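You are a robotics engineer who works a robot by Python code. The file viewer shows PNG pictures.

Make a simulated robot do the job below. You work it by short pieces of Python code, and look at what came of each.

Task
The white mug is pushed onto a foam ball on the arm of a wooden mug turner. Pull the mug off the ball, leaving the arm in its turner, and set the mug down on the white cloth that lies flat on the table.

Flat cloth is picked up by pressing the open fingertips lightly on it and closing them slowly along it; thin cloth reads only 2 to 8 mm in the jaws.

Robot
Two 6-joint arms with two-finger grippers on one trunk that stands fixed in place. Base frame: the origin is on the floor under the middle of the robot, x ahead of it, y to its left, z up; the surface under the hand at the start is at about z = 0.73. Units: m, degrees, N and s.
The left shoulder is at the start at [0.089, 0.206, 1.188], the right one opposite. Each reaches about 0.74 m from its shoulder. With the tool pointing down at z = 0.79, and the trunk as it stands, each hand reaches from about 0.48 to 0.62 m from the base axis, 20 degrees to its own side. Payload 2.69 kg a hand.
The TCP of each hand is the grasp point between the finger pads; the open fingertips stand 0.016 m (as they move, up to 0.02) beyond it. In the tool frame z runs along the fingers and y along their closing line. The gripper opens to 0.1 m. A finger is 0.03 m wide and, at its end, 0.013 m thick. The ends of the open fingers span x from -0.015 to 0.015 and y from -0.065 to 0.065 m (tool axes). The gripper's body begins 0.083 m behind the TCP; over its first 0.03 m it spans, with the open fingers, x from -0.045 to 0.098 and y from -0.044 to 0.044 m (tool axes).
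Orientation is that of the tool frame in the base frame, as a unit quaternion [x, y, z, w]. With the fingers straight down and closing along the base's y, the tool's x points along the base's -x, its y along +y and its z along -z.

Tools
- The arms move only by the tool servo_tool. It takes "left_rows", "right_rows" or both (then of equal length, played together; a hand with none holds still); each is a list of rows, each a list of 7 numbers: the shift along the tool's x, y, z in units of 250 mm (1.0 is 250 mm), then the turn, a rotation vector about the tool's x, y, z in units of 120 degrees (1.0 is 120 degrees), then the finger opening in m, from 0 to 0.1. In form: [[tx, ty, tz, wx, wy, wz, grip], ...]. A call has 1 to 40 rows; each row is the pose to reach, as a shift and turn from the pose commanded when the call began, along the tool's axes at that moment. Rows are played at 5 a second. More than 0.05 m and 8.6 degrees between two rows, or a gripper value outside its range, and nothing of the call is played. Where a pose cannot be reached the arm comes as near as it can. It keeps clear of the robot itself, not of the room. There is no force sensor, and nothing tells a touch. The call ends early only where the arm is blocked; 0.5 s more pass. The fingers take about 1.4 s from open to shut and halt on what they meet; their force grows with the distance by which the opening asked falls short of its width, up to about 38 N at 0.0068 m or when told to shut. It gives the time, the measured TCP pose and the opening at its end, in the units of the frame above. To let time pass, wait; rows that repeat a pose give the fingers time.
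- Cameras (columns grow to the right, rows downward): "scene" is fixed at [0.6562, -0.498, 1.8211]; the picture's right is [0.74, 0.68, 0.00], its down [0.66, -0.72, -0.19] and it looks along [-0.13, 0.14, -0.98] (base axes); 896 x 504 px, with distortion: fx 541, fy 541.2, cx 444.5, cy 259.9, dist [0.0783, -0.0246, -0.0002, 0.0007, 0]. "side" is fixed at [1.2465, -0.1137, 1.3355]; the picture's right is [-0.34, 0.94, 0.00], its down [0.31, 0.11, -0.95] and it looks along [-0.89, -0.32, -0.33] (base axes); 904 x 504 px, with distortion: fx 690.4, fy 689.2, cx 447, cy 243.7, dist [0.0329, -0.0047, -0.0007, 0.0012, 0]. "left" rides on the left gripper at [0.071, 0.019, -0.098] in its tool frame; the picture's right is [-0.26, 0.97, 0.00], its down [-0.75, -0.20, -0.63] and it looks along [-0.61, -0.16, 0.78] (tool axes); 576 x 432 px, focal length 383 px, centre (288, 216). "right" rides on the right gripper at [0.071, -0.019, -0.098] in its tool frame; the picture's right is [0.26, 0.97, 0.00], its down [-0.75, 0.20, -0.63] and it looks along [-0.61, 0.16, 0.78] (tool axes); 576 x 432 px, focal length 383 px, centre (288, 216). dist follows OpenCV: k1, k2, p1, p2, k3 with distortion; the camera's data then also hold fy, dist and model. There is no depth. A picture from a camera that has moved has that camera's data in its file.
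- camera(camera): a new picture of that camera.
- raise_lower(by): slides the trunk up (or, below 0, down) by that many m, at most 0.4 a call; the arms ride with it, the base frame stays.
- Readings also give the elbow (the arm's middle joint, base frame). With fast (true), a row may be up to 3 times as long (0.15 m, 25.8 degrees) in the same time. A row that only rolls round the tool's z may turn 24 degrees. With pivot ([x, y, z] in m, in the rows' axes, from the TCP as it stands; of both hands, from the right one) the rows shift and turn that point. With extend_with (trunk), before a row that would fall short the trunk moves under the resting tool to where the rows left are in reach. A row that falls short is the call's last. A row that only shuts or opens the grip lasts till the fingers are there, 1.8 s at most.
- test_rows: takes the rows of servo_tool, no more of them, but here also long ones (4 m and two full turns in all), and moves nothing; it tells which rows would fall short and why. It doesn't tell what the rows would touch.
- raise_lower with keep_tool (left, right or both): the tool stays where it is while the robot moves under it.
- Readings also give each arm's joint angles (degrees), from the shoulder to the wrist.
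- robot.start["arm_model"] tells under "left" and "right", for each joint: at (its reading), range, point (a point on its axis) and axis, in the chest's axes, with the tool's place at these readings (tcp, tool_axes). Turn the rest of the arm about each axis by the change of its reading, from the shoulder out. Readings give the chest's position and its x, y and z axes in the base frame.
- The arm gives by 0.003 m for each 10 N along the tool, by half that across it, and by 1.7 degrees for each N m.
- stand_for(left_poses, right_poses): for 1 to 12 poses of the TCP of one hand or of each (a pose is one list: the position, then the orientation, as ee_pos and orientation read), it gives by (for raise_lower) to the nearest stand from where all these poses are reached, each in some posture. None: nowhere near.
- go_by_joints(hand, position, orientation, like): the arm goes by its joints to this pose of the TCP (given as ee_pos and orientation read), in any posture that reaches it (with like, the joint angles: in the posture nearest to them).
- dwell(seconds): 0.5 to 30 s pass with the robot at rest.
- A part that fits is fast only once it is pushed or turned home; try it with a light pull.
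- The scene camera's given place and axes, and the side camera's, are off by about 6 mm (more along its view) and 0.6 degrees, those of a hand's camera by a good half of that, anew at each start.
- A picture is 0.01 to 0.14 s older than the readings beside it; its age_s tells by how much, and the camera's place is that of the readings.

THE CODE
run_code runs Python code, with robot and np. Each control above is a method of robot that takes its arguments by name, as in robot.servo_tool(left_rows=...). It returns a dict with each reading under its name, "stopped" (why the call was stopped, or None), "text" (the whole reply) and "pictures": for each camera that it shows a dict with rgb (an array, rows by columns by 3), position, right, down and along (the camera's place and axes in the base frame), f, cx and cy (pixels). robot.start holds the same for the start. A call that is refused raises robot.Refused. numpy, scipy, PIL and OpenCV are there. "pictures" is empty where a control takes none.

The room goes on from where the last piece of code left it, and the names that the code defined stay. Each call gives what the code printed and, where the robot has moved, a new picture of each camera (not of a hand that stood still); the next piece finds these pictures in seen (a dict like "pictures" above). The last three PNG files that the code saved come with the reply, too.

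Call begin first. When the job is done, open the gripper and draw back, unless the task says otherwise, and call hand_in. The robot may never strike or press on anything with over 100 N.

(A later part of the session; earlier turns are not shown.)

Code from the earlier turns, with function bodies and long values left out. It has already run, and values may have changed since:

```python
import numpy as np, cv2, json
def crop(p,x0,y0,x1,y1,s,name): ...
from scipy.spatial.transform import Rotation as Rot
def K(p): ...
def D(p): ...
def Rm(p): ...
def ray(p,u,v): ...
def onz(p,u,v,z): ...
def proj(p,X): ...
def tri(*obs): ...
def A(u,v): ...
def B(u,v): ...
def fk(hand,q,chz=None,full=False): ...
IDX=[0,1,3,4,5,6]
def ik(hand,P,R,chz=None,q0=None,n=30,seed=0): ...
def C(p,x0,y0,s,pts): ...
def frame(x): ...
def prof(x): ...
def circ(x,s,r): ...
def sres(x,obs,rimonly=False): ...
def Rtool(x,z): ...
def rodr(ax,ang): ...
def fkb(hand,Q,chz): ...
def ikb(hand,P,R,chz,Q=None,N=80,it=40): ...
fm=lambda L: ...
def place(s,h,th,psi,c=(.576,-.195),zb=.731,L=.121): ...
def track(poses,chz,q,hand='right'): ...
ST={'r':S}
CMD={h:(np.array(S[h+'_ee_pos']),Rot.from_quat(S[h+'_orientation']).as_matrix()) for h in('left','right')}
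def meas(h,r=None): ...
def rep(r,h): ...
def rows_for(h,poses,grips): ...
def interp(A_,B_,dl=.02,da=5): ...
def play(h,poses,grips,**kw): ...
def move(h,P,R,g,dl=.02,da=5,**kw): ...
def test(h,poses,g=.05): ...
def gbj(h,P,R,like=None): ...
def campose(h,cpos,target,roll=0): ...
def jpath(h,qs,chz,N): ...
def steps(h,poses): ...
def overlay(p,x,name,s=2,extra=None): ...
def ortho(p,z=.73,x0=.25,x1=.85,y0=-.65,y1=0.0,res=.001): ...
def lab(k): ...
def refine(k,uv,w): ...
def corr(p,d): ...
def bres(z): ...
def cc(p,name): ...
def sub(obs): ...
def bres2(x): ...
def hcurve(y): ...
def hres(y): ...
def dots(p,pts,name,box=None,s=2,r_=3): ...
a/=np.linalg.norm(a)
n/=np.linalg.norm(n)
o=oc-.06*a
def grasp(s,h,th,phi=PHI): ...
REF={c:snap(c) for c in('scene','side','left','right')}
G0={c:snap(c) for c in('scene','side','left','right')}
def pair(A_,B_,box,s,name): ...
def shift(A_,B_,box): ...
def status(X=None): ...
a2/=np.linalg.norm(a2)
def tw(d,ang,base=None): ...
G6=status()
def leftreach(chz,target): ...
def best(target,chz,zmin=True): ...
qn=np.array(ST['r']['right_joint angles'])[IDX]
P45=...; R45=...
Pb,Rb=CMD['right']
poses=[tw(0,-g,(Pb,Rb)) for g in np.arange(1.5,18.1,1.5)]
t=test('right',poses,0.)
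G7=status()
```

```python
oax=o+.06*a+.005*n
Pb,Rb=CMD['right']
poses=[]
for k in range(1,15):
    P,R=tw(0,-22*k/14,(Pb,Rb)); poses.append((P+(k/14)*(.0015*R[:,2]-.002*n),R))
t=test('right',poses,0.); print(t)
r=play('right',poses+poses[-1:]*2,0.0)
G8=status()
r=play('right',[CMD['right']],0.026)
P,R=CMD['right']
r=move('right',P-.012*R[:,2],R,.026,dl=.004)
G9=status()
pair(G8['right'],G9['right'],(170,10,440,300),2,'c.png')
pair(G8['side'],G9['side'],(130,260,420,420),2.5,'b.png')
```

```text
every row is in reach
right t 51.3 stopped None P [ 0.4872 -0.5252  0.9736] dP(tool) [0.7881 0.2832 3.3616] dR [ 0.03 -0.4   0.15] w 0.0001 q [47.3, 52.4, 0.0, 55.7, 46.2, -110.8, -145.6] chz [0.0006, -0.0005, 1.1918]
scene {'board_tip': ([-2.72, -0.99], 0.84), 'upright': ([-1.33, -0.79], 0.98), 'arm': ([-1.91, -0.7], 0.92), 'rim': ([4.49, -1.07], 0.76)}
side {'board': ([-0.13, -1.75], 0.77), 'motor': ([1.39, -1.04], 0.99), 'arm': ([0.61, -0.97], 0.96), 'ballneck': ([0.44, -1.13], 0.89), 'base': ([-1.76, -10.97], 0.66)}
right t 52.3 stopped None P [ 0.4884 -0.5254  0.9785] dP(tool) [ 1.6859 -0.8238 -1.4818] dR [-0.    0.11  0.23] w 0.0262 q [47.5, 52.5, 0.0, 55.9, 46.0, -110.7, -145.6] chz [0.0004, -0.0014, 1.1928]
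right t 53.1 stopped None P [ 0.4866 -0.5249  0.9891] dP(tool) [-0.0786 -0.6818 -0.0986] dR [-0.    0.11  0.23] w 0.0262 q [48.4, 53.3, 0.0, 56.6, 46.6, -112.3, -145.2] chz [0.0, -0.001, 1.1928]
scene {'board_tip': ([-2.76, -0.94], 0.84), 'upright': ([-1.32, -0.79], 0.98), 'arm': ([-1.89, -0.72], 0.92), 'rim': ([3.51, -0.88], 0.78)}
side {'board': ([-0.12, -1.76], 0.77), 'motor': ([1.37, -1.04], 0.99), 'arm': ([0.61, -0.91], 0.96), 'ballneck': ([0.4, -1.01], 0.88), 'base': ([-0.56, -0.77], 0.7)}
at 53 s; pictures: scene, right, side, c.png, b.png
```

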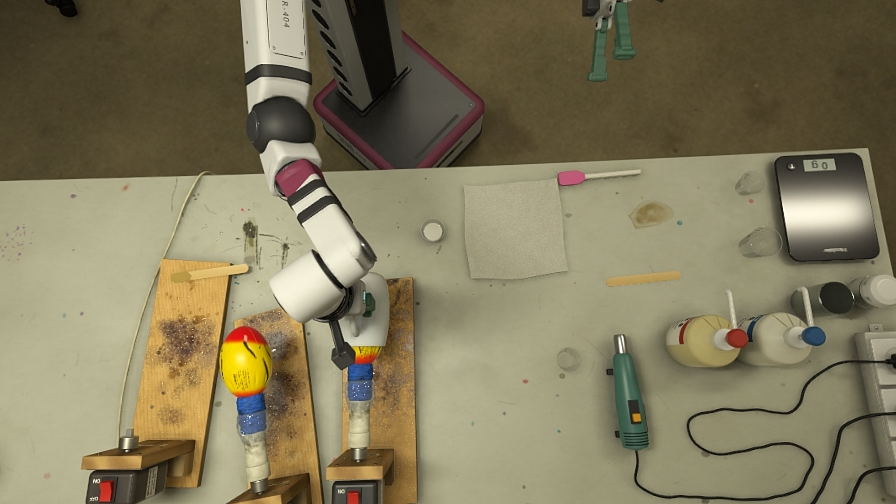

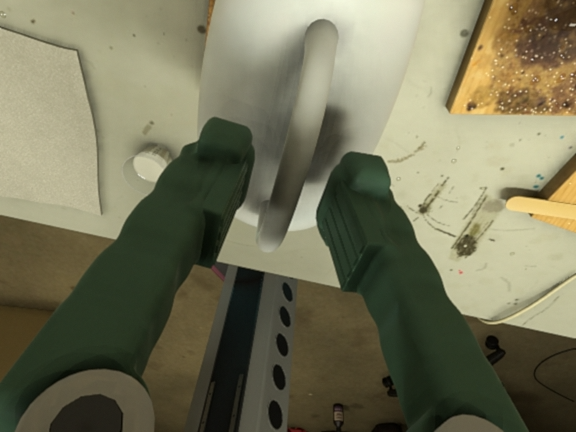

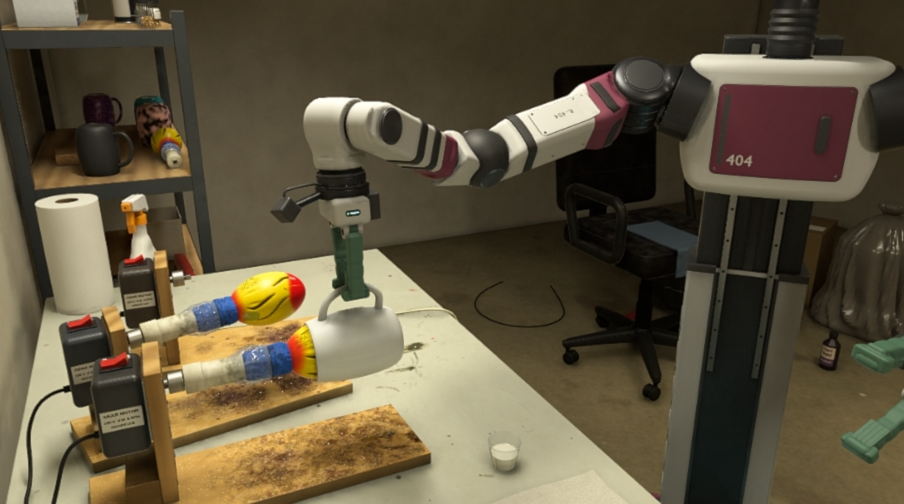

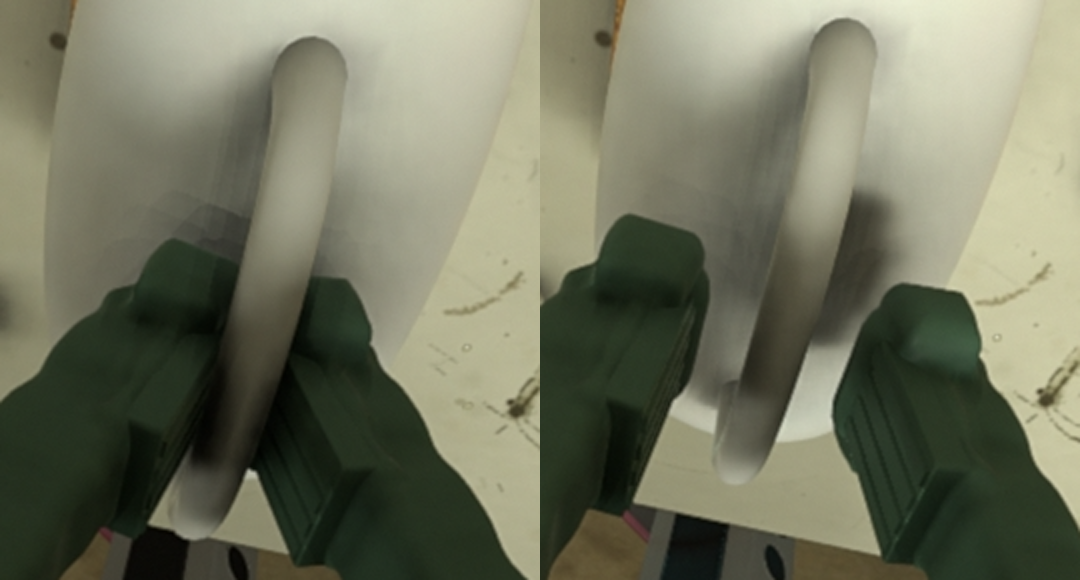

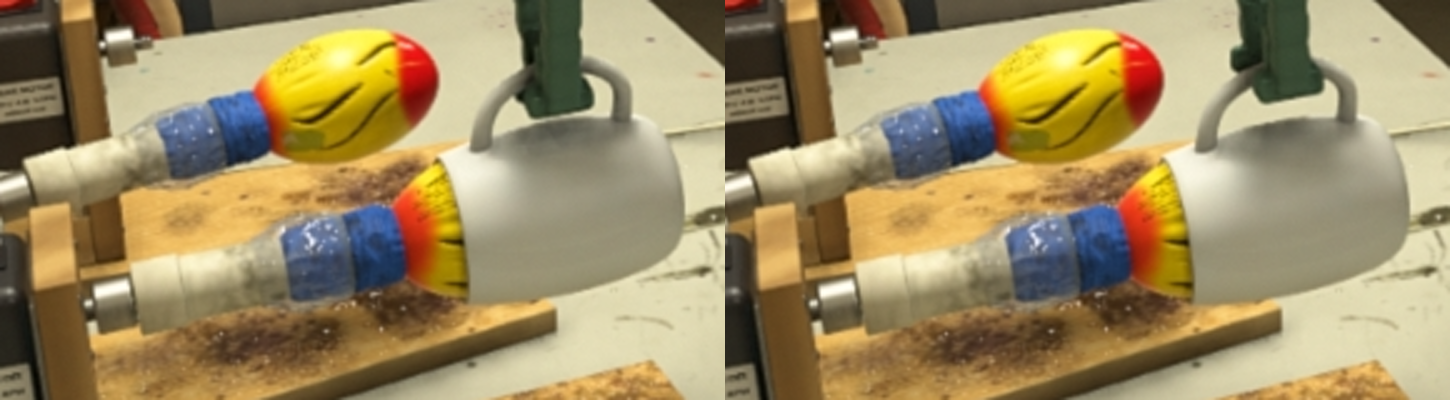

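```python
r=robot.raise_lower(by=.045,keep_tool='right'); CMD['left']=(CMD['left'][0]+[0,0,.045],CMD['left'][1]); rep(r,'right'); rep(r,'left')
X=status()
pair(G0['right'],X['right'],(200,10,400,280),3,'c.png')
pair(G0['side'],X['side'],(300,255,400,335),6,'b.png')
```

```text
right t 54.4 stopped None P [ 0.4864 -0.5251  0.9893] dP(tool) [-0.0748 -0.4153 -0.3199] dR [-0.05  0.01  0.28] w 0.0262 q [45.0, 50.8, 0.0, 54.2, 45.0, -106.6, -146.9] chz [0.0002, -0.0011, 1.2353]
left t 54.4 stopped None P [0.513  0.082  0.9944] dP(tool) [ 1.2929 -0.8189 -0.3505] dR [-0.28 -0.12  0.18] w 0.1001 q [10.6, 11.0, 0.0, 93.2, -108.1, 49.4, 34.4] chz [0.0002, -0.0011, 1.2353]
scene {'board_tip': ([-2.74, -0.96], 0.84), 'upright': ([-1.33, -0.8], 0.98), 'arm': ([-1.89, -0.73], 0.92), 'rim': ([3.53, -0.89], 0.79)}
side {'board': ([-0.14, -1.76], 0.77), 'motor': ([1.37, -1.04], 0.99), 'arm': ([0.62, -0.92], 0.96), 'ballneck': ([0.44, -1.03], 0.89), 'base': ([-0.51, -0.77], 0.71)}
at 54 s; pictures: scene, left, side, c.png, b.png
```

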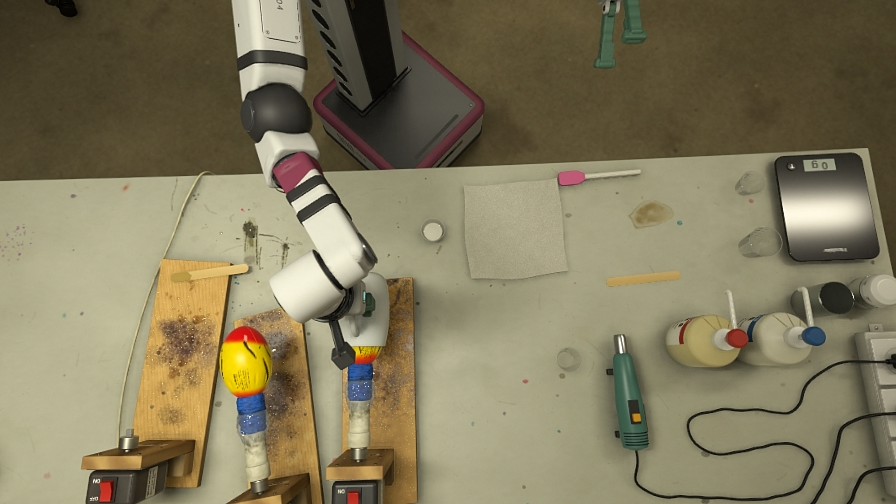

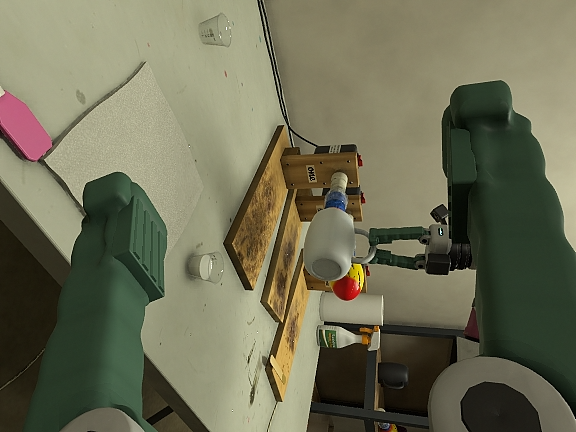

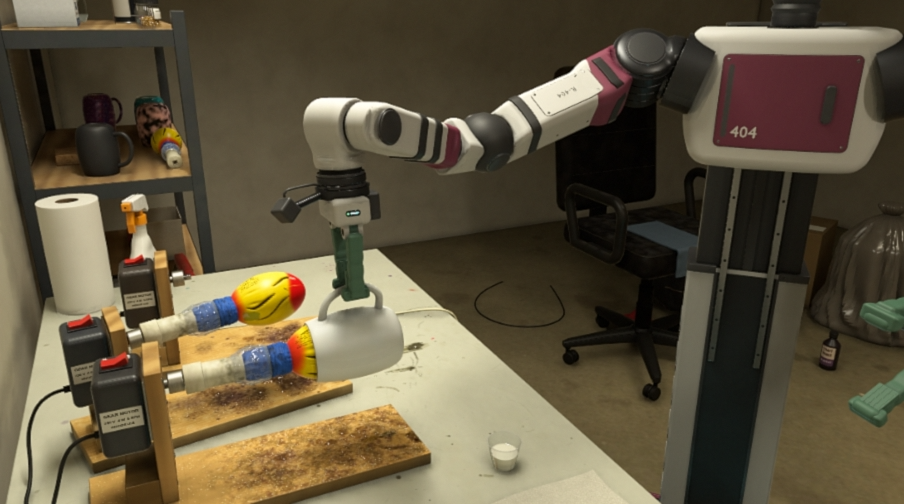

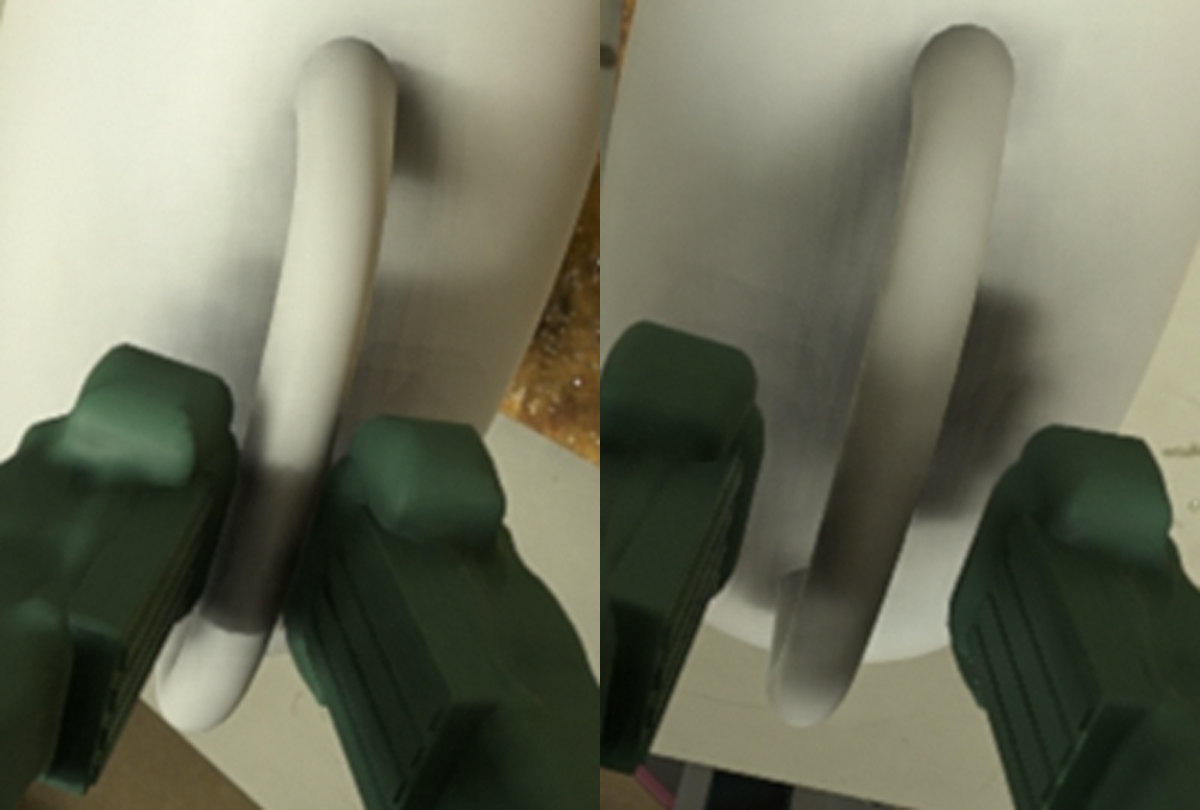

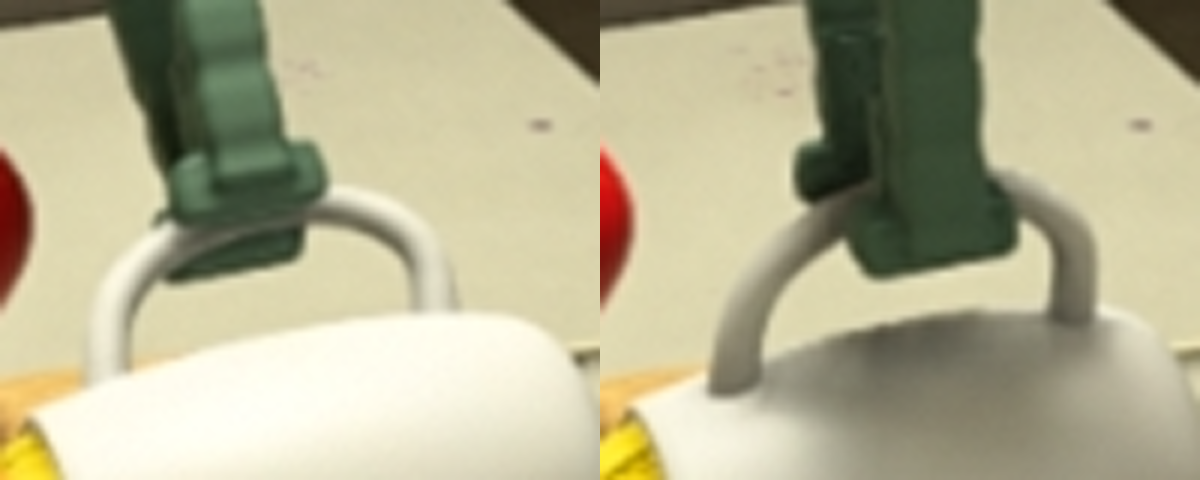

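```python
P,Rk=CMD['right']; Pk=P+Rk@np.array([.0015,.0012,-.0012])
r=play('right',[(Pk,Rk)]*3,.026)
r=play('right',[(Pk,Rk)]*4,[.016,.011,.006,0.0])
r=play('right',[(Pk,Rk)]*2,0.0)
K0=status()
pair(G0['right'],K0['right'],(200,10,400,280),3,'c.png')
print(Rk)
```

```text
right t 55.1 stopped None P [ 0.4875 -0.5289  0.9907] dP(tool) [ 1.9139  0.0915 -0.7092] dR [0.04 0.21 0.12] w 0.0262 q [45.7, 50.9, 0.0, 52.9, 44.7, -106.3, -147.7] chz [0.0004, -0.0012, 1.2353]
right t 57.2 stopped None P [ 0.4872 -0.5276  0.9912] dP(tool) [ 0.7581 -0.6229 -1.138 ] dR [-0.11  0.15  0.13] w 0.0098 q [45.7, 50.9, 0.0, 52.9, 44.7, -106.4, -147.7] chz [0.0011, -0.0008, 1.2356]
right t 57.8 stopped None P [ 0.4871 -0.5277  0.9913] dP(tool) [ 0.7601 -0.4896 -1.2486] dR [-0.11  0.15  0.13] w 0.0098 q [45.7, 50.9, 0.0, 52.9, 44.8, -106.4, -147.7] chz [0.0012, -0.0008, 1.2356]
scene {'board_tip': ([-2.72, -0.96], 0.85), 'upright': ([-1.35, -0.82], 0.98), 'arm': ([-1.9, -0.74], 0.92), 'rim': ([1.76, -1.03], 0.78)}
side {'board': ([-0.11, -1.76], 0.77), 'motor': ([1.35, -1.04], 0.99), 'arm': ([0.6, -0.92], 0.96), 'ballneck': ([0.42, -1.0], 0.89), 'base': ([-0.56, -0.8], 0.73)}
[[ 0.6896 -0.7228  0.0453]
 [-0.7241 -0.6867  0.0641]
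 [-0.0152 -0.0769 -0.9969]]
at 58 s; pictures: scene, right, side, c.png
```

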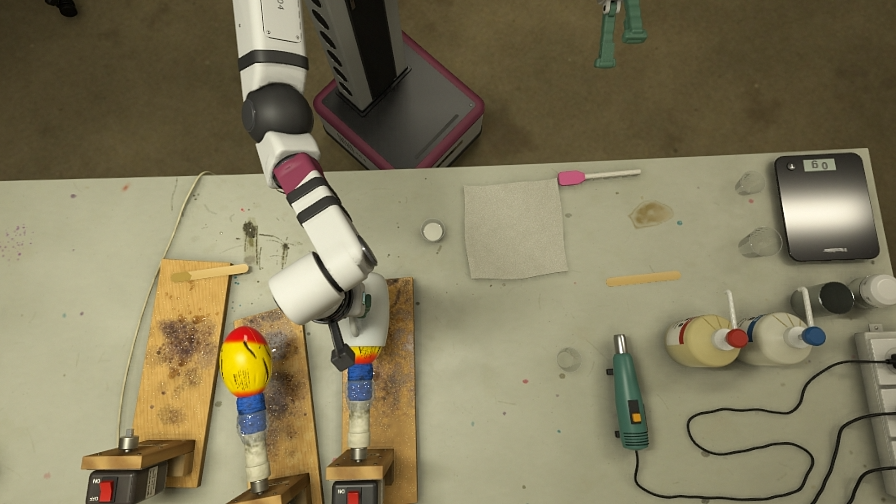

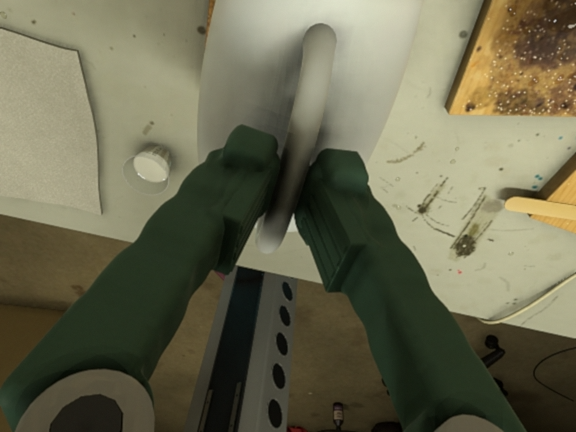

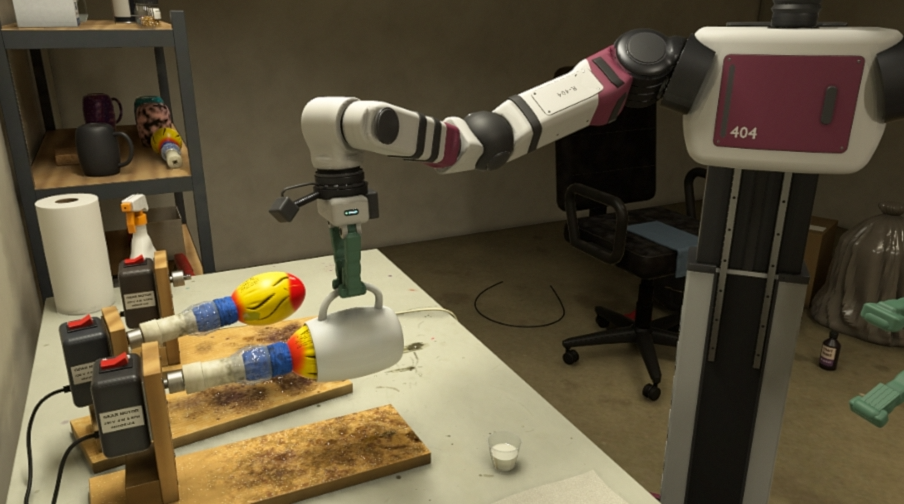

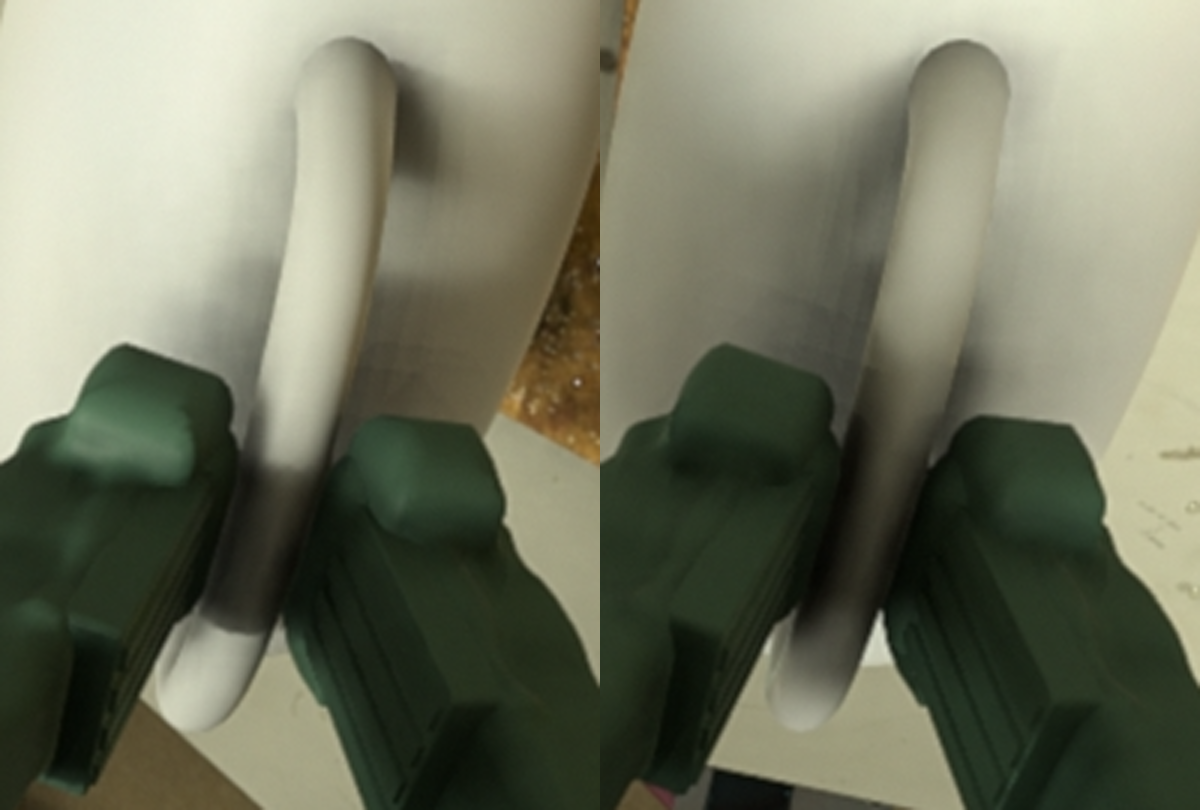

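```python
REF0=REF; REF=K0
BOX={'scene':{'board_tip':(396,282,412,330),'upright':(335,455,395,500),'arm':(350,380,377,440)},
     'side':{'board':(300,425,400,465),'motor':(95,350,160,450),'coupling':(162,368,200,395),'arm':(182,350,275,388),'ballneck':(275,340,300,380),'base':(385,318,408,365)},
     'right':{'h_rim':(298,15,345,60),'h_base':(254,228,290,258)}}
a3=-Rk[:,0]; dn=np.array([0,0,-1.])
def pk(d,z): return Pk+d*a3+z*dn,Rk
poses=[pk(0,z) for z in np.arange(.001,.0051,.001)]
r=play('right',poses+poses[-1:]*2,0.0)
K1=status()
```

```text
right t 59.3 stopped None P [ 0.4869 -0.5277  0.9911] dP(tool) [ 0.5491 -0.7144 -6.0428] dR [0.13 0.42 0.01] w 0.0098 q [45.7, 50.8, 0.0, 52.5, 44.6, -105.8, -147.9] chz [0.0002, 0.0016, 1.2349]
scene {'board_tip': ([-0.01, -0.03], 1.0), 'upright': ([0.01, -0.0], 1.0), 'arm': ([0.01, 0.01], 1.0)}
side {'board': ([-0.02, -0.01], 1.0), 'motor': ([0.01, -0.01], 1.0), 'coupling': ([-0.0, 0.0], 1.0), 'arm': ([0.01, 0.0], 1.0), 'ballneck': ([0.0, 0.03], 1.0), 'base': ([0.01, 0.03], 1.0)}
right {'h_rim': ([-0.19, 0.38], 1.0), 'h_base': ([-0.25, 0.62], 1.0)}
at 59 s; pictures: scene, side
```

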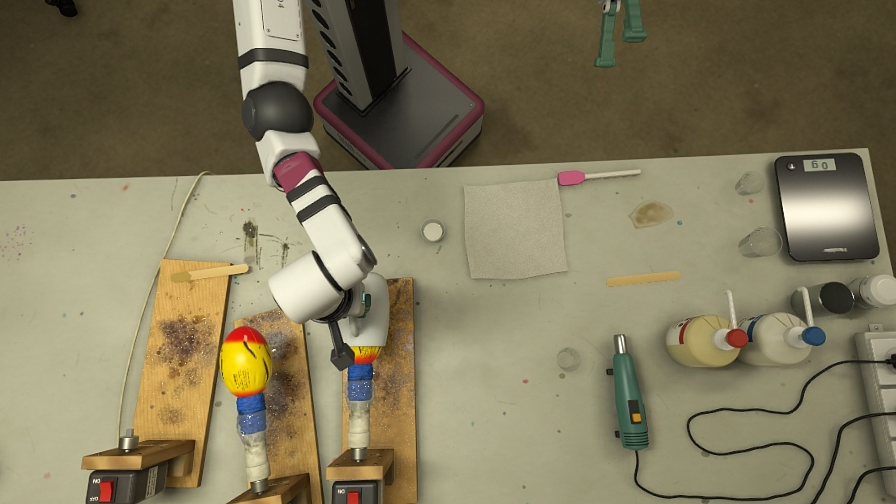

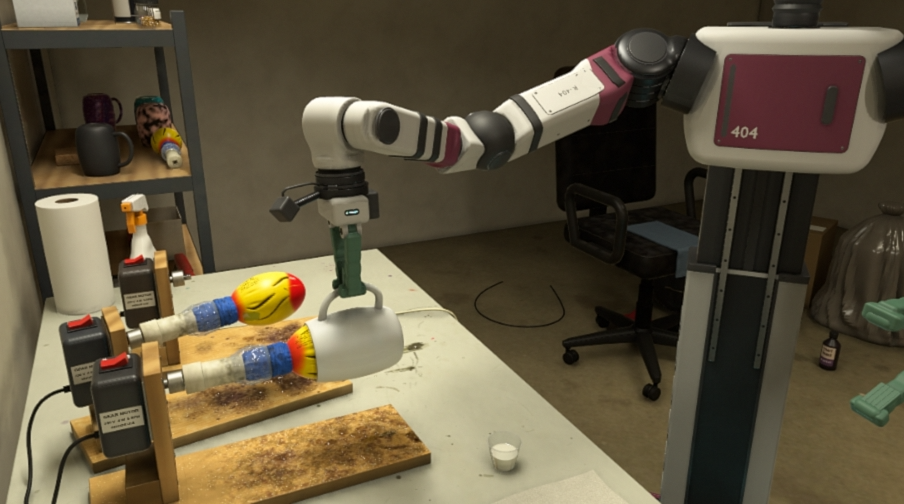

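```python
poses=[pk(d,.005) for d in np.arange(.001,.0111,.001)]
r=play('right',poses+poses[-1:]*2,0.0)
K2=status()
pair(K0['side'],K2['side'],(130,260,420,420),2.5,'b.png')
pair(K0['right'],K2['right'],(200,10,400,280),3,'c.png')
```

```text
right t 62.7 stopped None P [ 0.4793 -0.5208  0.985 ] dP(tool) [1.4052 0.5099 0.1363] dR [ 0.06 -0.04  0.13] w 0.0098 q [40.7, 51.8, 0.0, 61.6, 48.4, -108.2, -142.9] chz [0.0016, -0.0014, 1.2344]
scene {'board_tip': ([-0.06, -0.04], 0.88), 'upright': ([-0.01, -0.03], 1.0), 'arm': ([-0.04, 0.01], 0.99)}
side {'board': ([-0.0, -0.11], 0.99), 'motor': ([0.01, -0.0], 1.0), 'coupling': ([0.01, -0.01], 1.0), 'arm': ([-0.01, -0.03], 1.0), 'ballneck': ([0.08, -0.03], 0.99), 'base': ([1.31, 0.82], 0.93)}
right {'h_rim': ([3.37, -9.88], 0.99), 'h_base': ([1.25, -5.76], 0.96)}
at 63 s; pictures: scene, right, side, b.png, c.png
```

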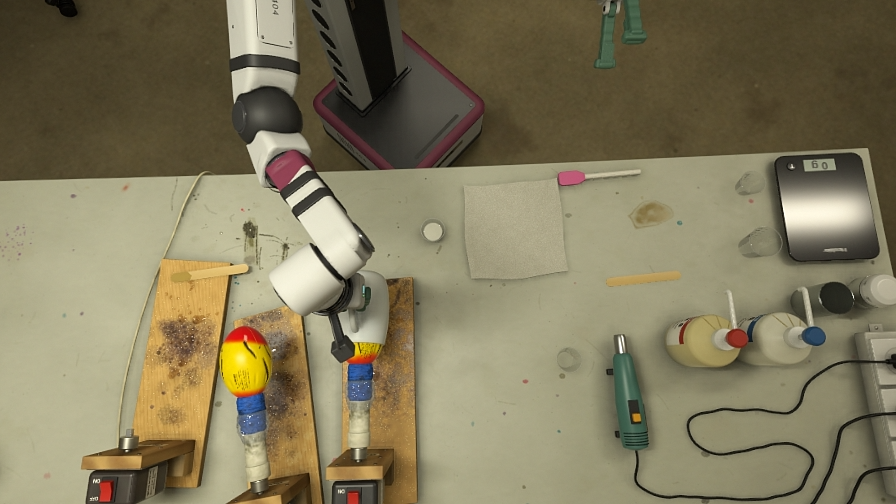

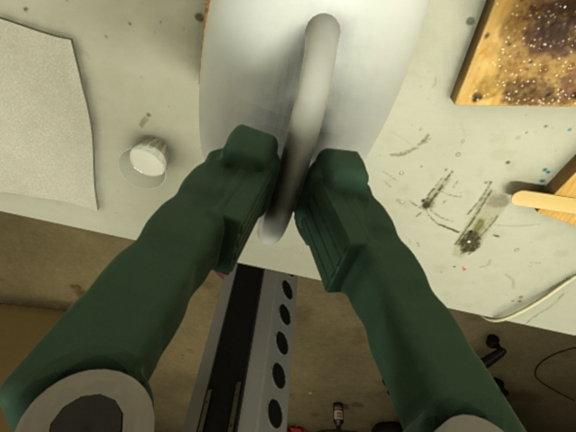

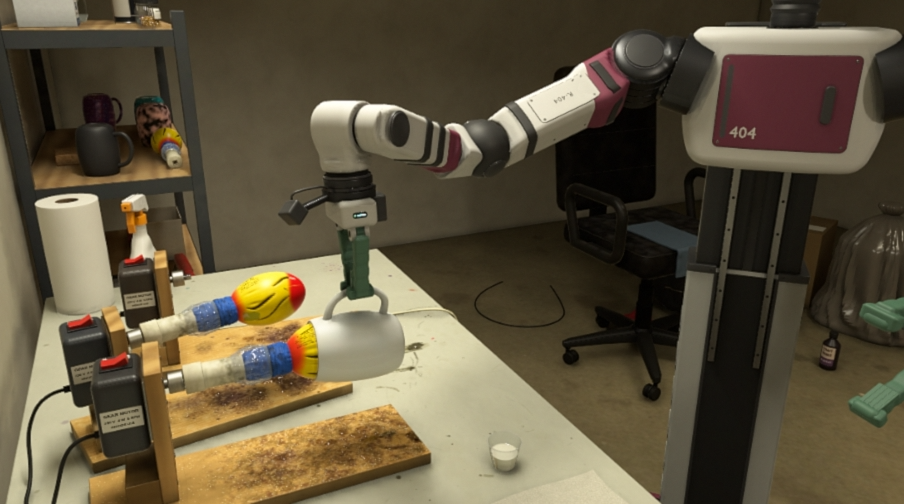

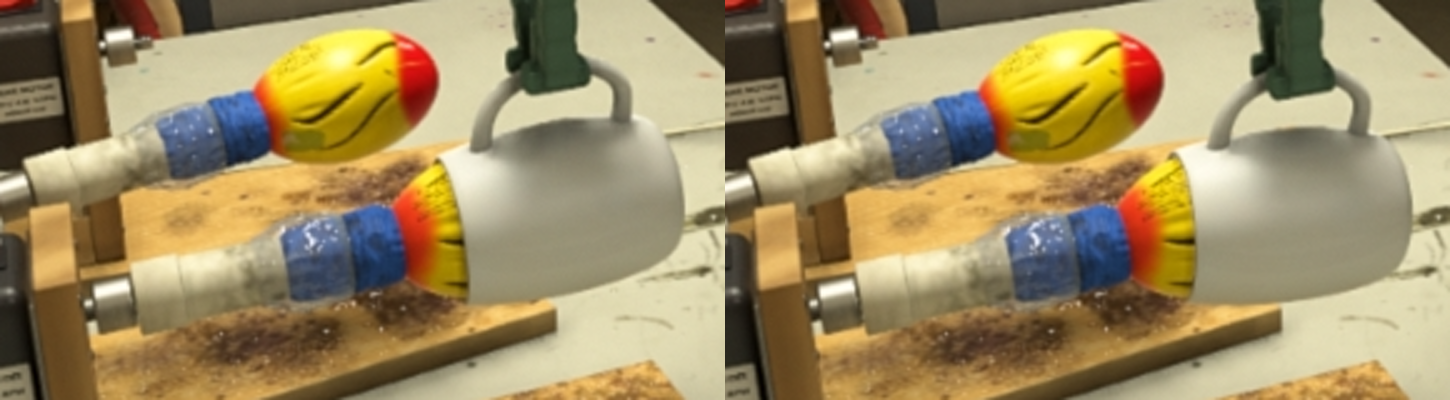

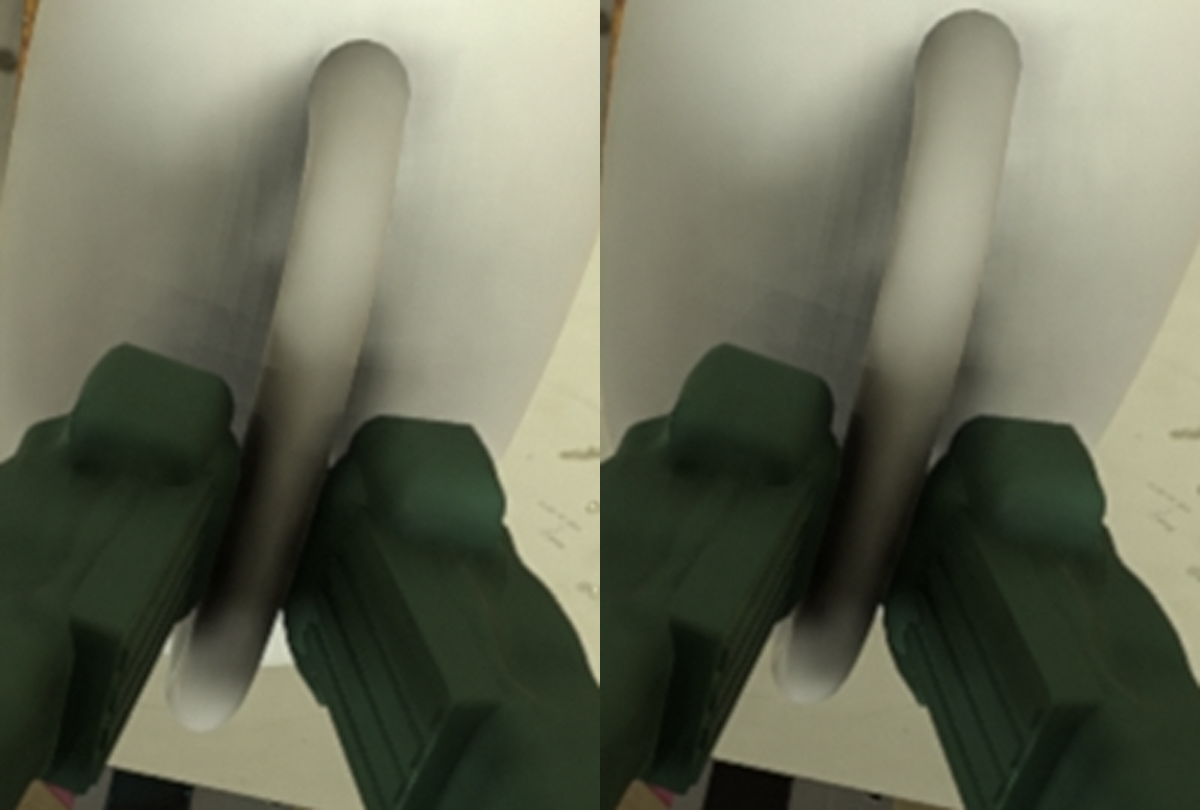

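```python
poses=[pk(d,.005) for d in np.arange(.012,.0191,.001)]
r=play('right',poses+poses[-1:]*2,0.0)
K3=status()
pair(K2['side'],K3['side'],(240,260,440,400),3.5,'b.png')
pair(K2['right'],K3['right'],(200,0,400,280),3,'c.png')
```

```text
right t 64.8 stopped None P [ 0.4758 -0.5147  0.9808] dP(tool) [ 2.6388 -0.8261  4.5557] dR [0.   0.11 0.28] w 0.0098 q [37.9, 52.2, 0.0, 66.6, 50.4, -108.8, -139.8] chz [0.0034, -0.0026, 1.2341]
scene {'board_tip': ([-0.17, -0.08], 0.78), 'upright': ([-0.04, -0.16], 0.99), 'arm': ([-0.07, -0.09], 0.98)}
side {'board': ([0.11, -0.22], 0.98), 'motor': ([0.17, -0.06], 1.0), 'coupling': ([0.15, -0.08], 1.0), 'arm': ([0.09, -0.11], 1.0), 'ballneck': ([0.18, -0.08], 0.99), 'base': ([2.83, 0.89], 0.84)}
right {'h_rim': ([5.64, -13.18], 0.98), 'h_base': ([1.81, -8.37], 0.94)}
at 65 s; pictures: scene, right, side, b.png, c.png
```

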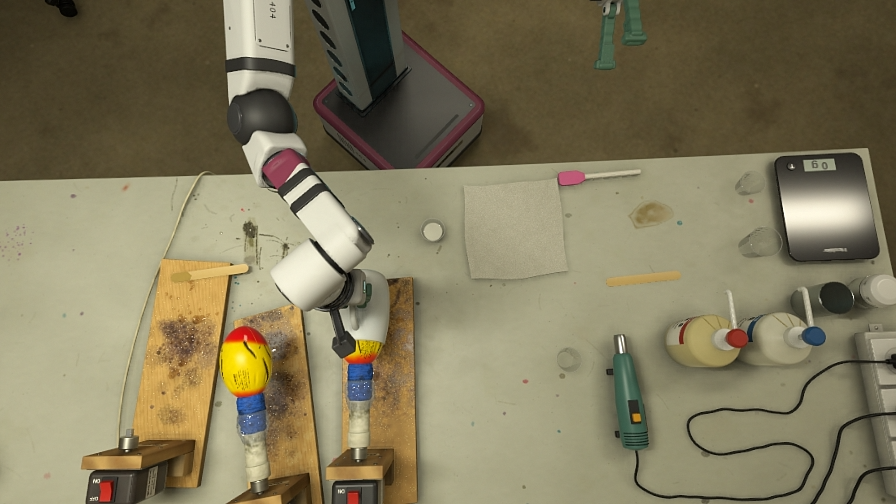

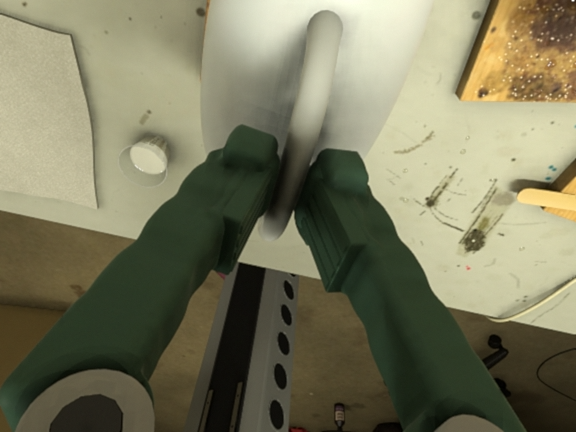

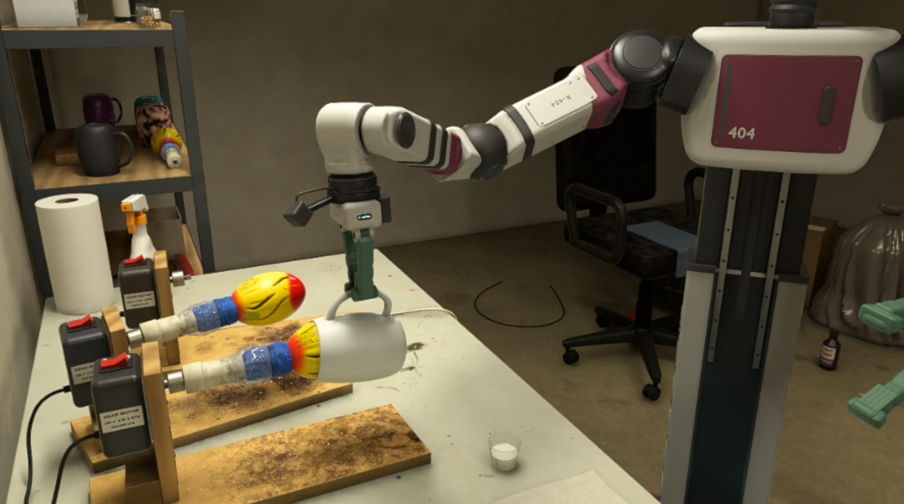

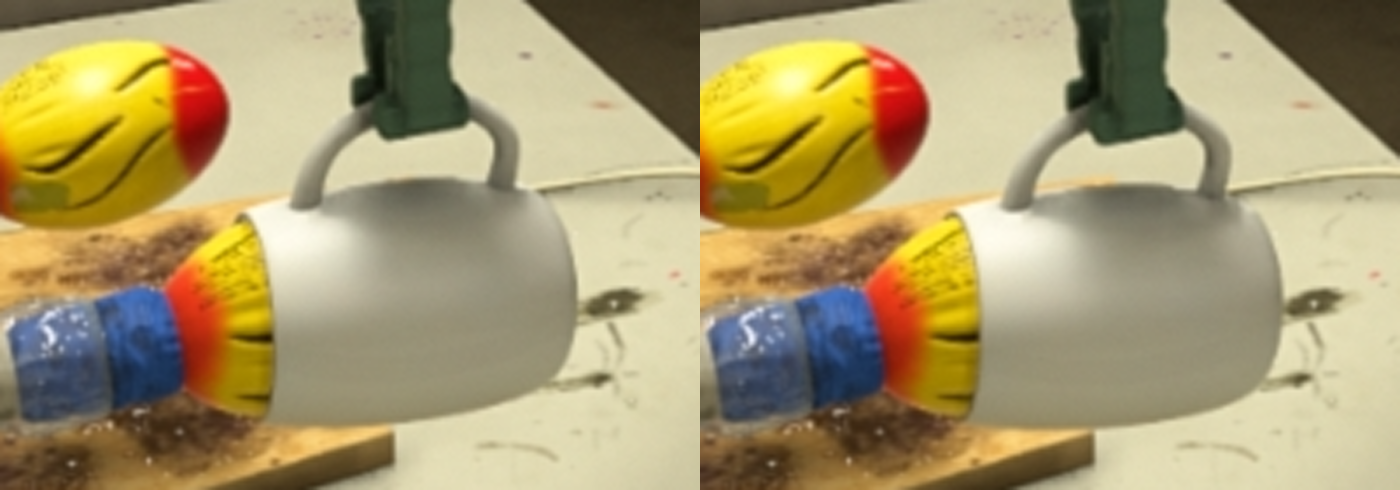

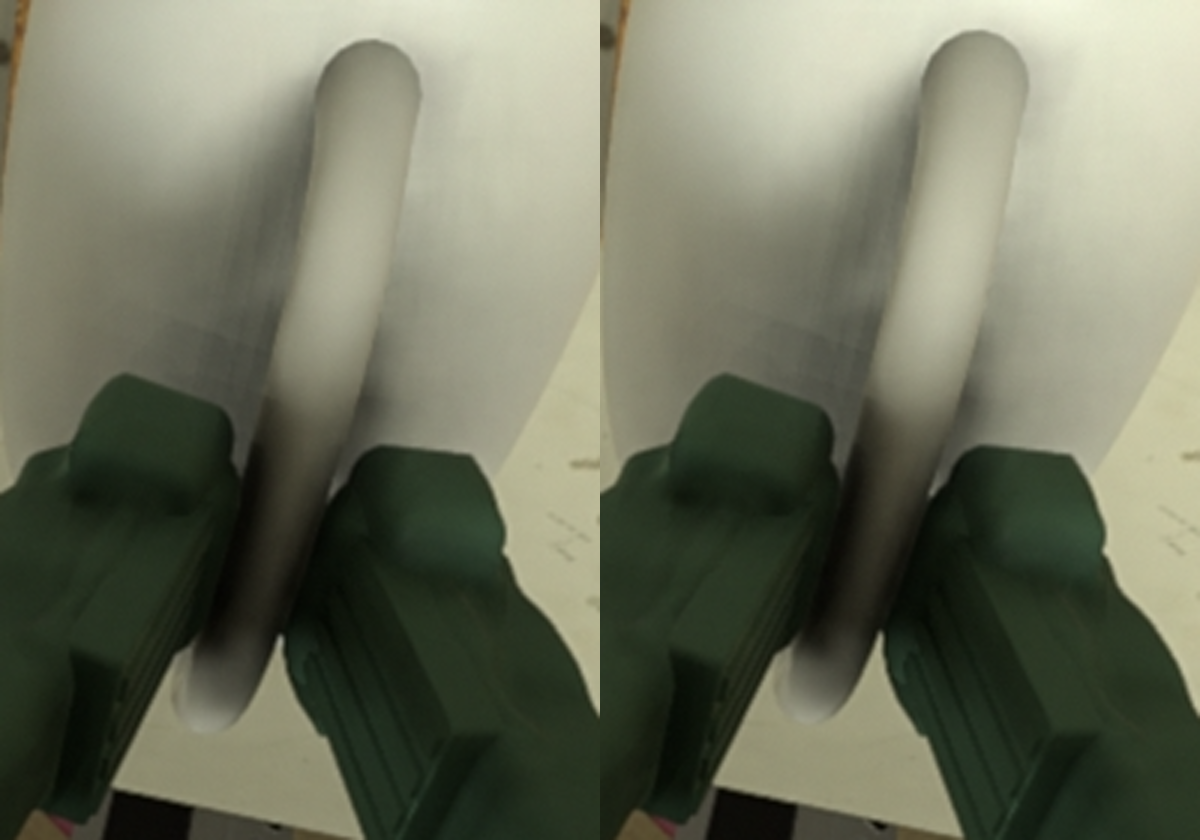

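```python
crop(K0['side'],280,275,420,395,7,'a.png'); crop(K3['side'],280,275,420,395,7,'b.png')
pair(K0['left'],K3['left'],(290,180,400,300),6,'c.png')
```

```text
at 65 s; pictures: a.png, b.png, c.png
```

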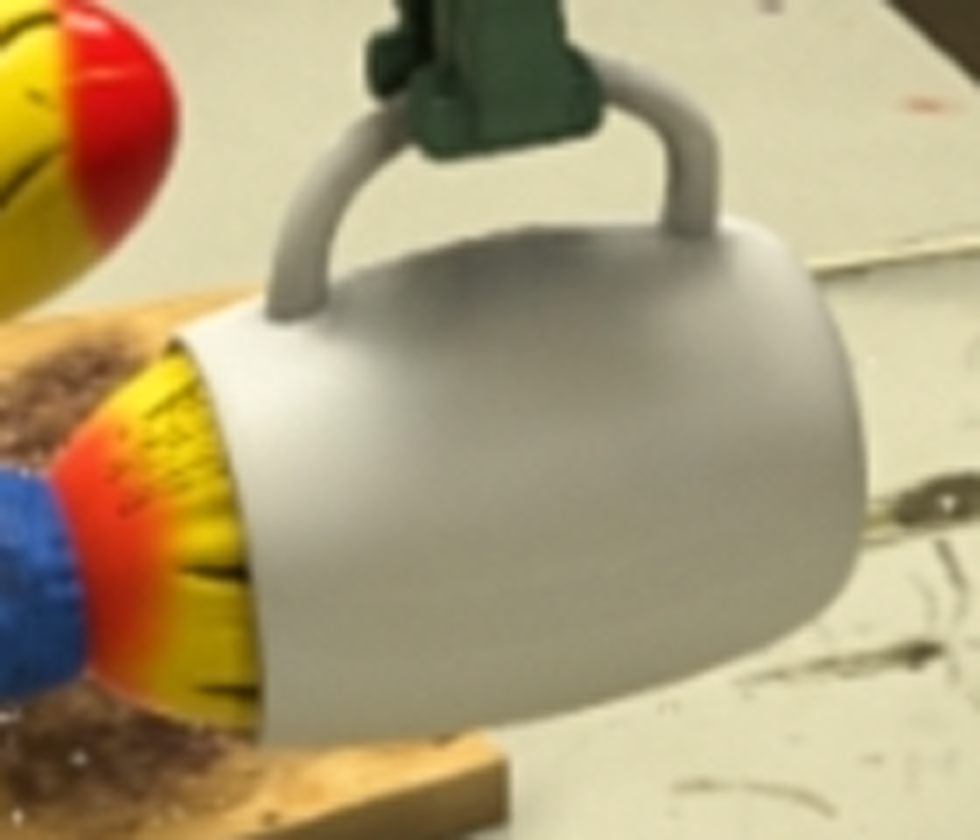

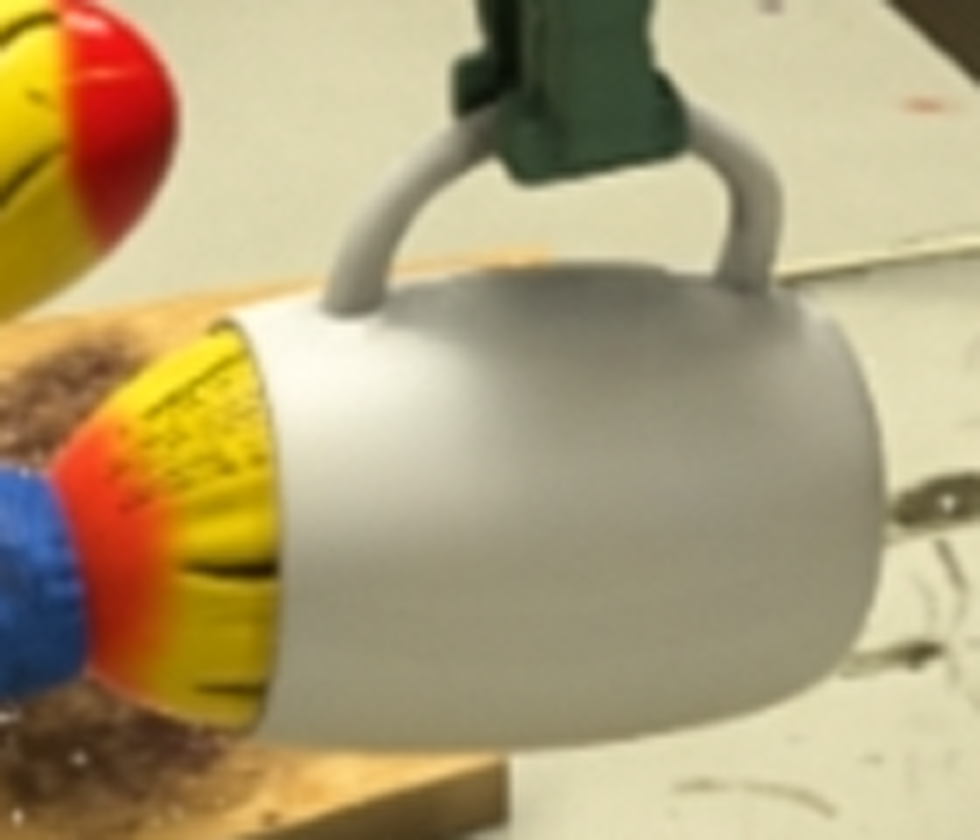

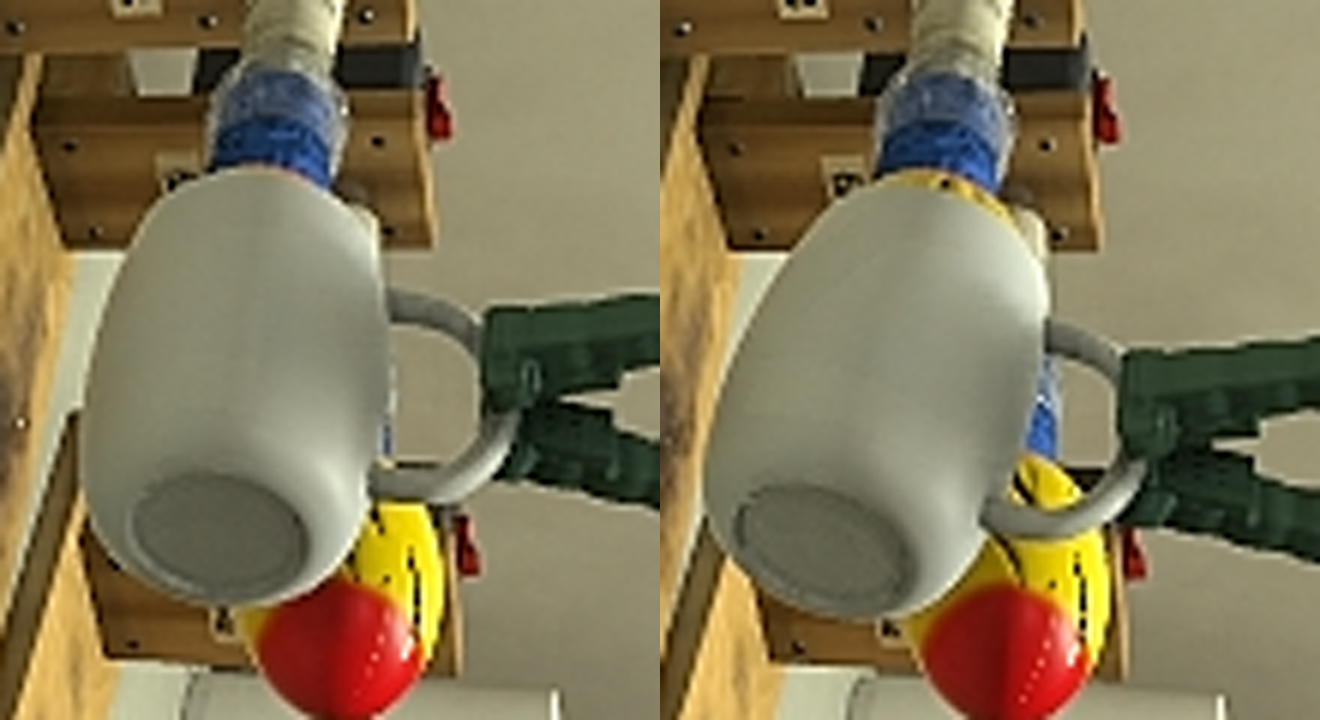

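```python
up=np.array([0,0,1.]); n3=np.cross(up,a3); n3/=np.linalg.norm(n3); u3=np.cross(a3,n3)
o3=o+.0015*a+.0035*n
def rot_about(pose,piv,axis,deg):
    Q=Rot.from_rotvec(np.array(axis)*np.radians(deg)).as_matrix(); return piv+Q@(pose[0]-piv),Q@pose[1]
pax=np.cross(a3,u3)   # +deg lifts the base
piv=o3+.011*a3+.036*u3
qn=np.array(ST['r']['right_joint angles'])[IDX]
for chz in [1.235,1.27,1.30]:
    T=track([rot_about(CMD['right'],piv,pax,g) for g in range(0,15,2)],chz,qn)
    print(chz,''.join('.' if e<5e-4 else 'X' for q,e in T),fm([q for q,e in T][::2]))
print(test('right',[rot_about(CMD['right'],piv,pax,g) for g in range(1,13)],0.))
```

```text
1.235 .....XXX [[38, 52, 66, 50, -109, -140], [45, 51, 54, 48, -110, -146], [56, 50, 34, 41, -108, -156], [56, 49, 33, 41, -114, -158]]
1.27 ....XXXX [[37, 49, 62, 47, -104, -143], [44, 49, 50, 46, -105, -149], [57, 47, 24, 38, -100, -160], [42, 49, 47, 49, -115, -149]]
1.3 ....XXXX [[36, 47, 58, 45, -100, -146], [44, 46, 44, 43, -100, -152], [61, 45, 10, 34, -91, -166], [47, 49, 44, 46, -108, -150]]
right hand would fall short: row 11, 12 (row 11: the arm is stretched; short by 0.004 m and 2.0 degrees; no clear posture reaches the last pose from here; it does with the tool turned by [-11.0, -10.0, -1.0] degrees about the base axes; with extend_with the robot looks for a place from which the rows are in reach)
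at 65 s; pictures: scene, side
```

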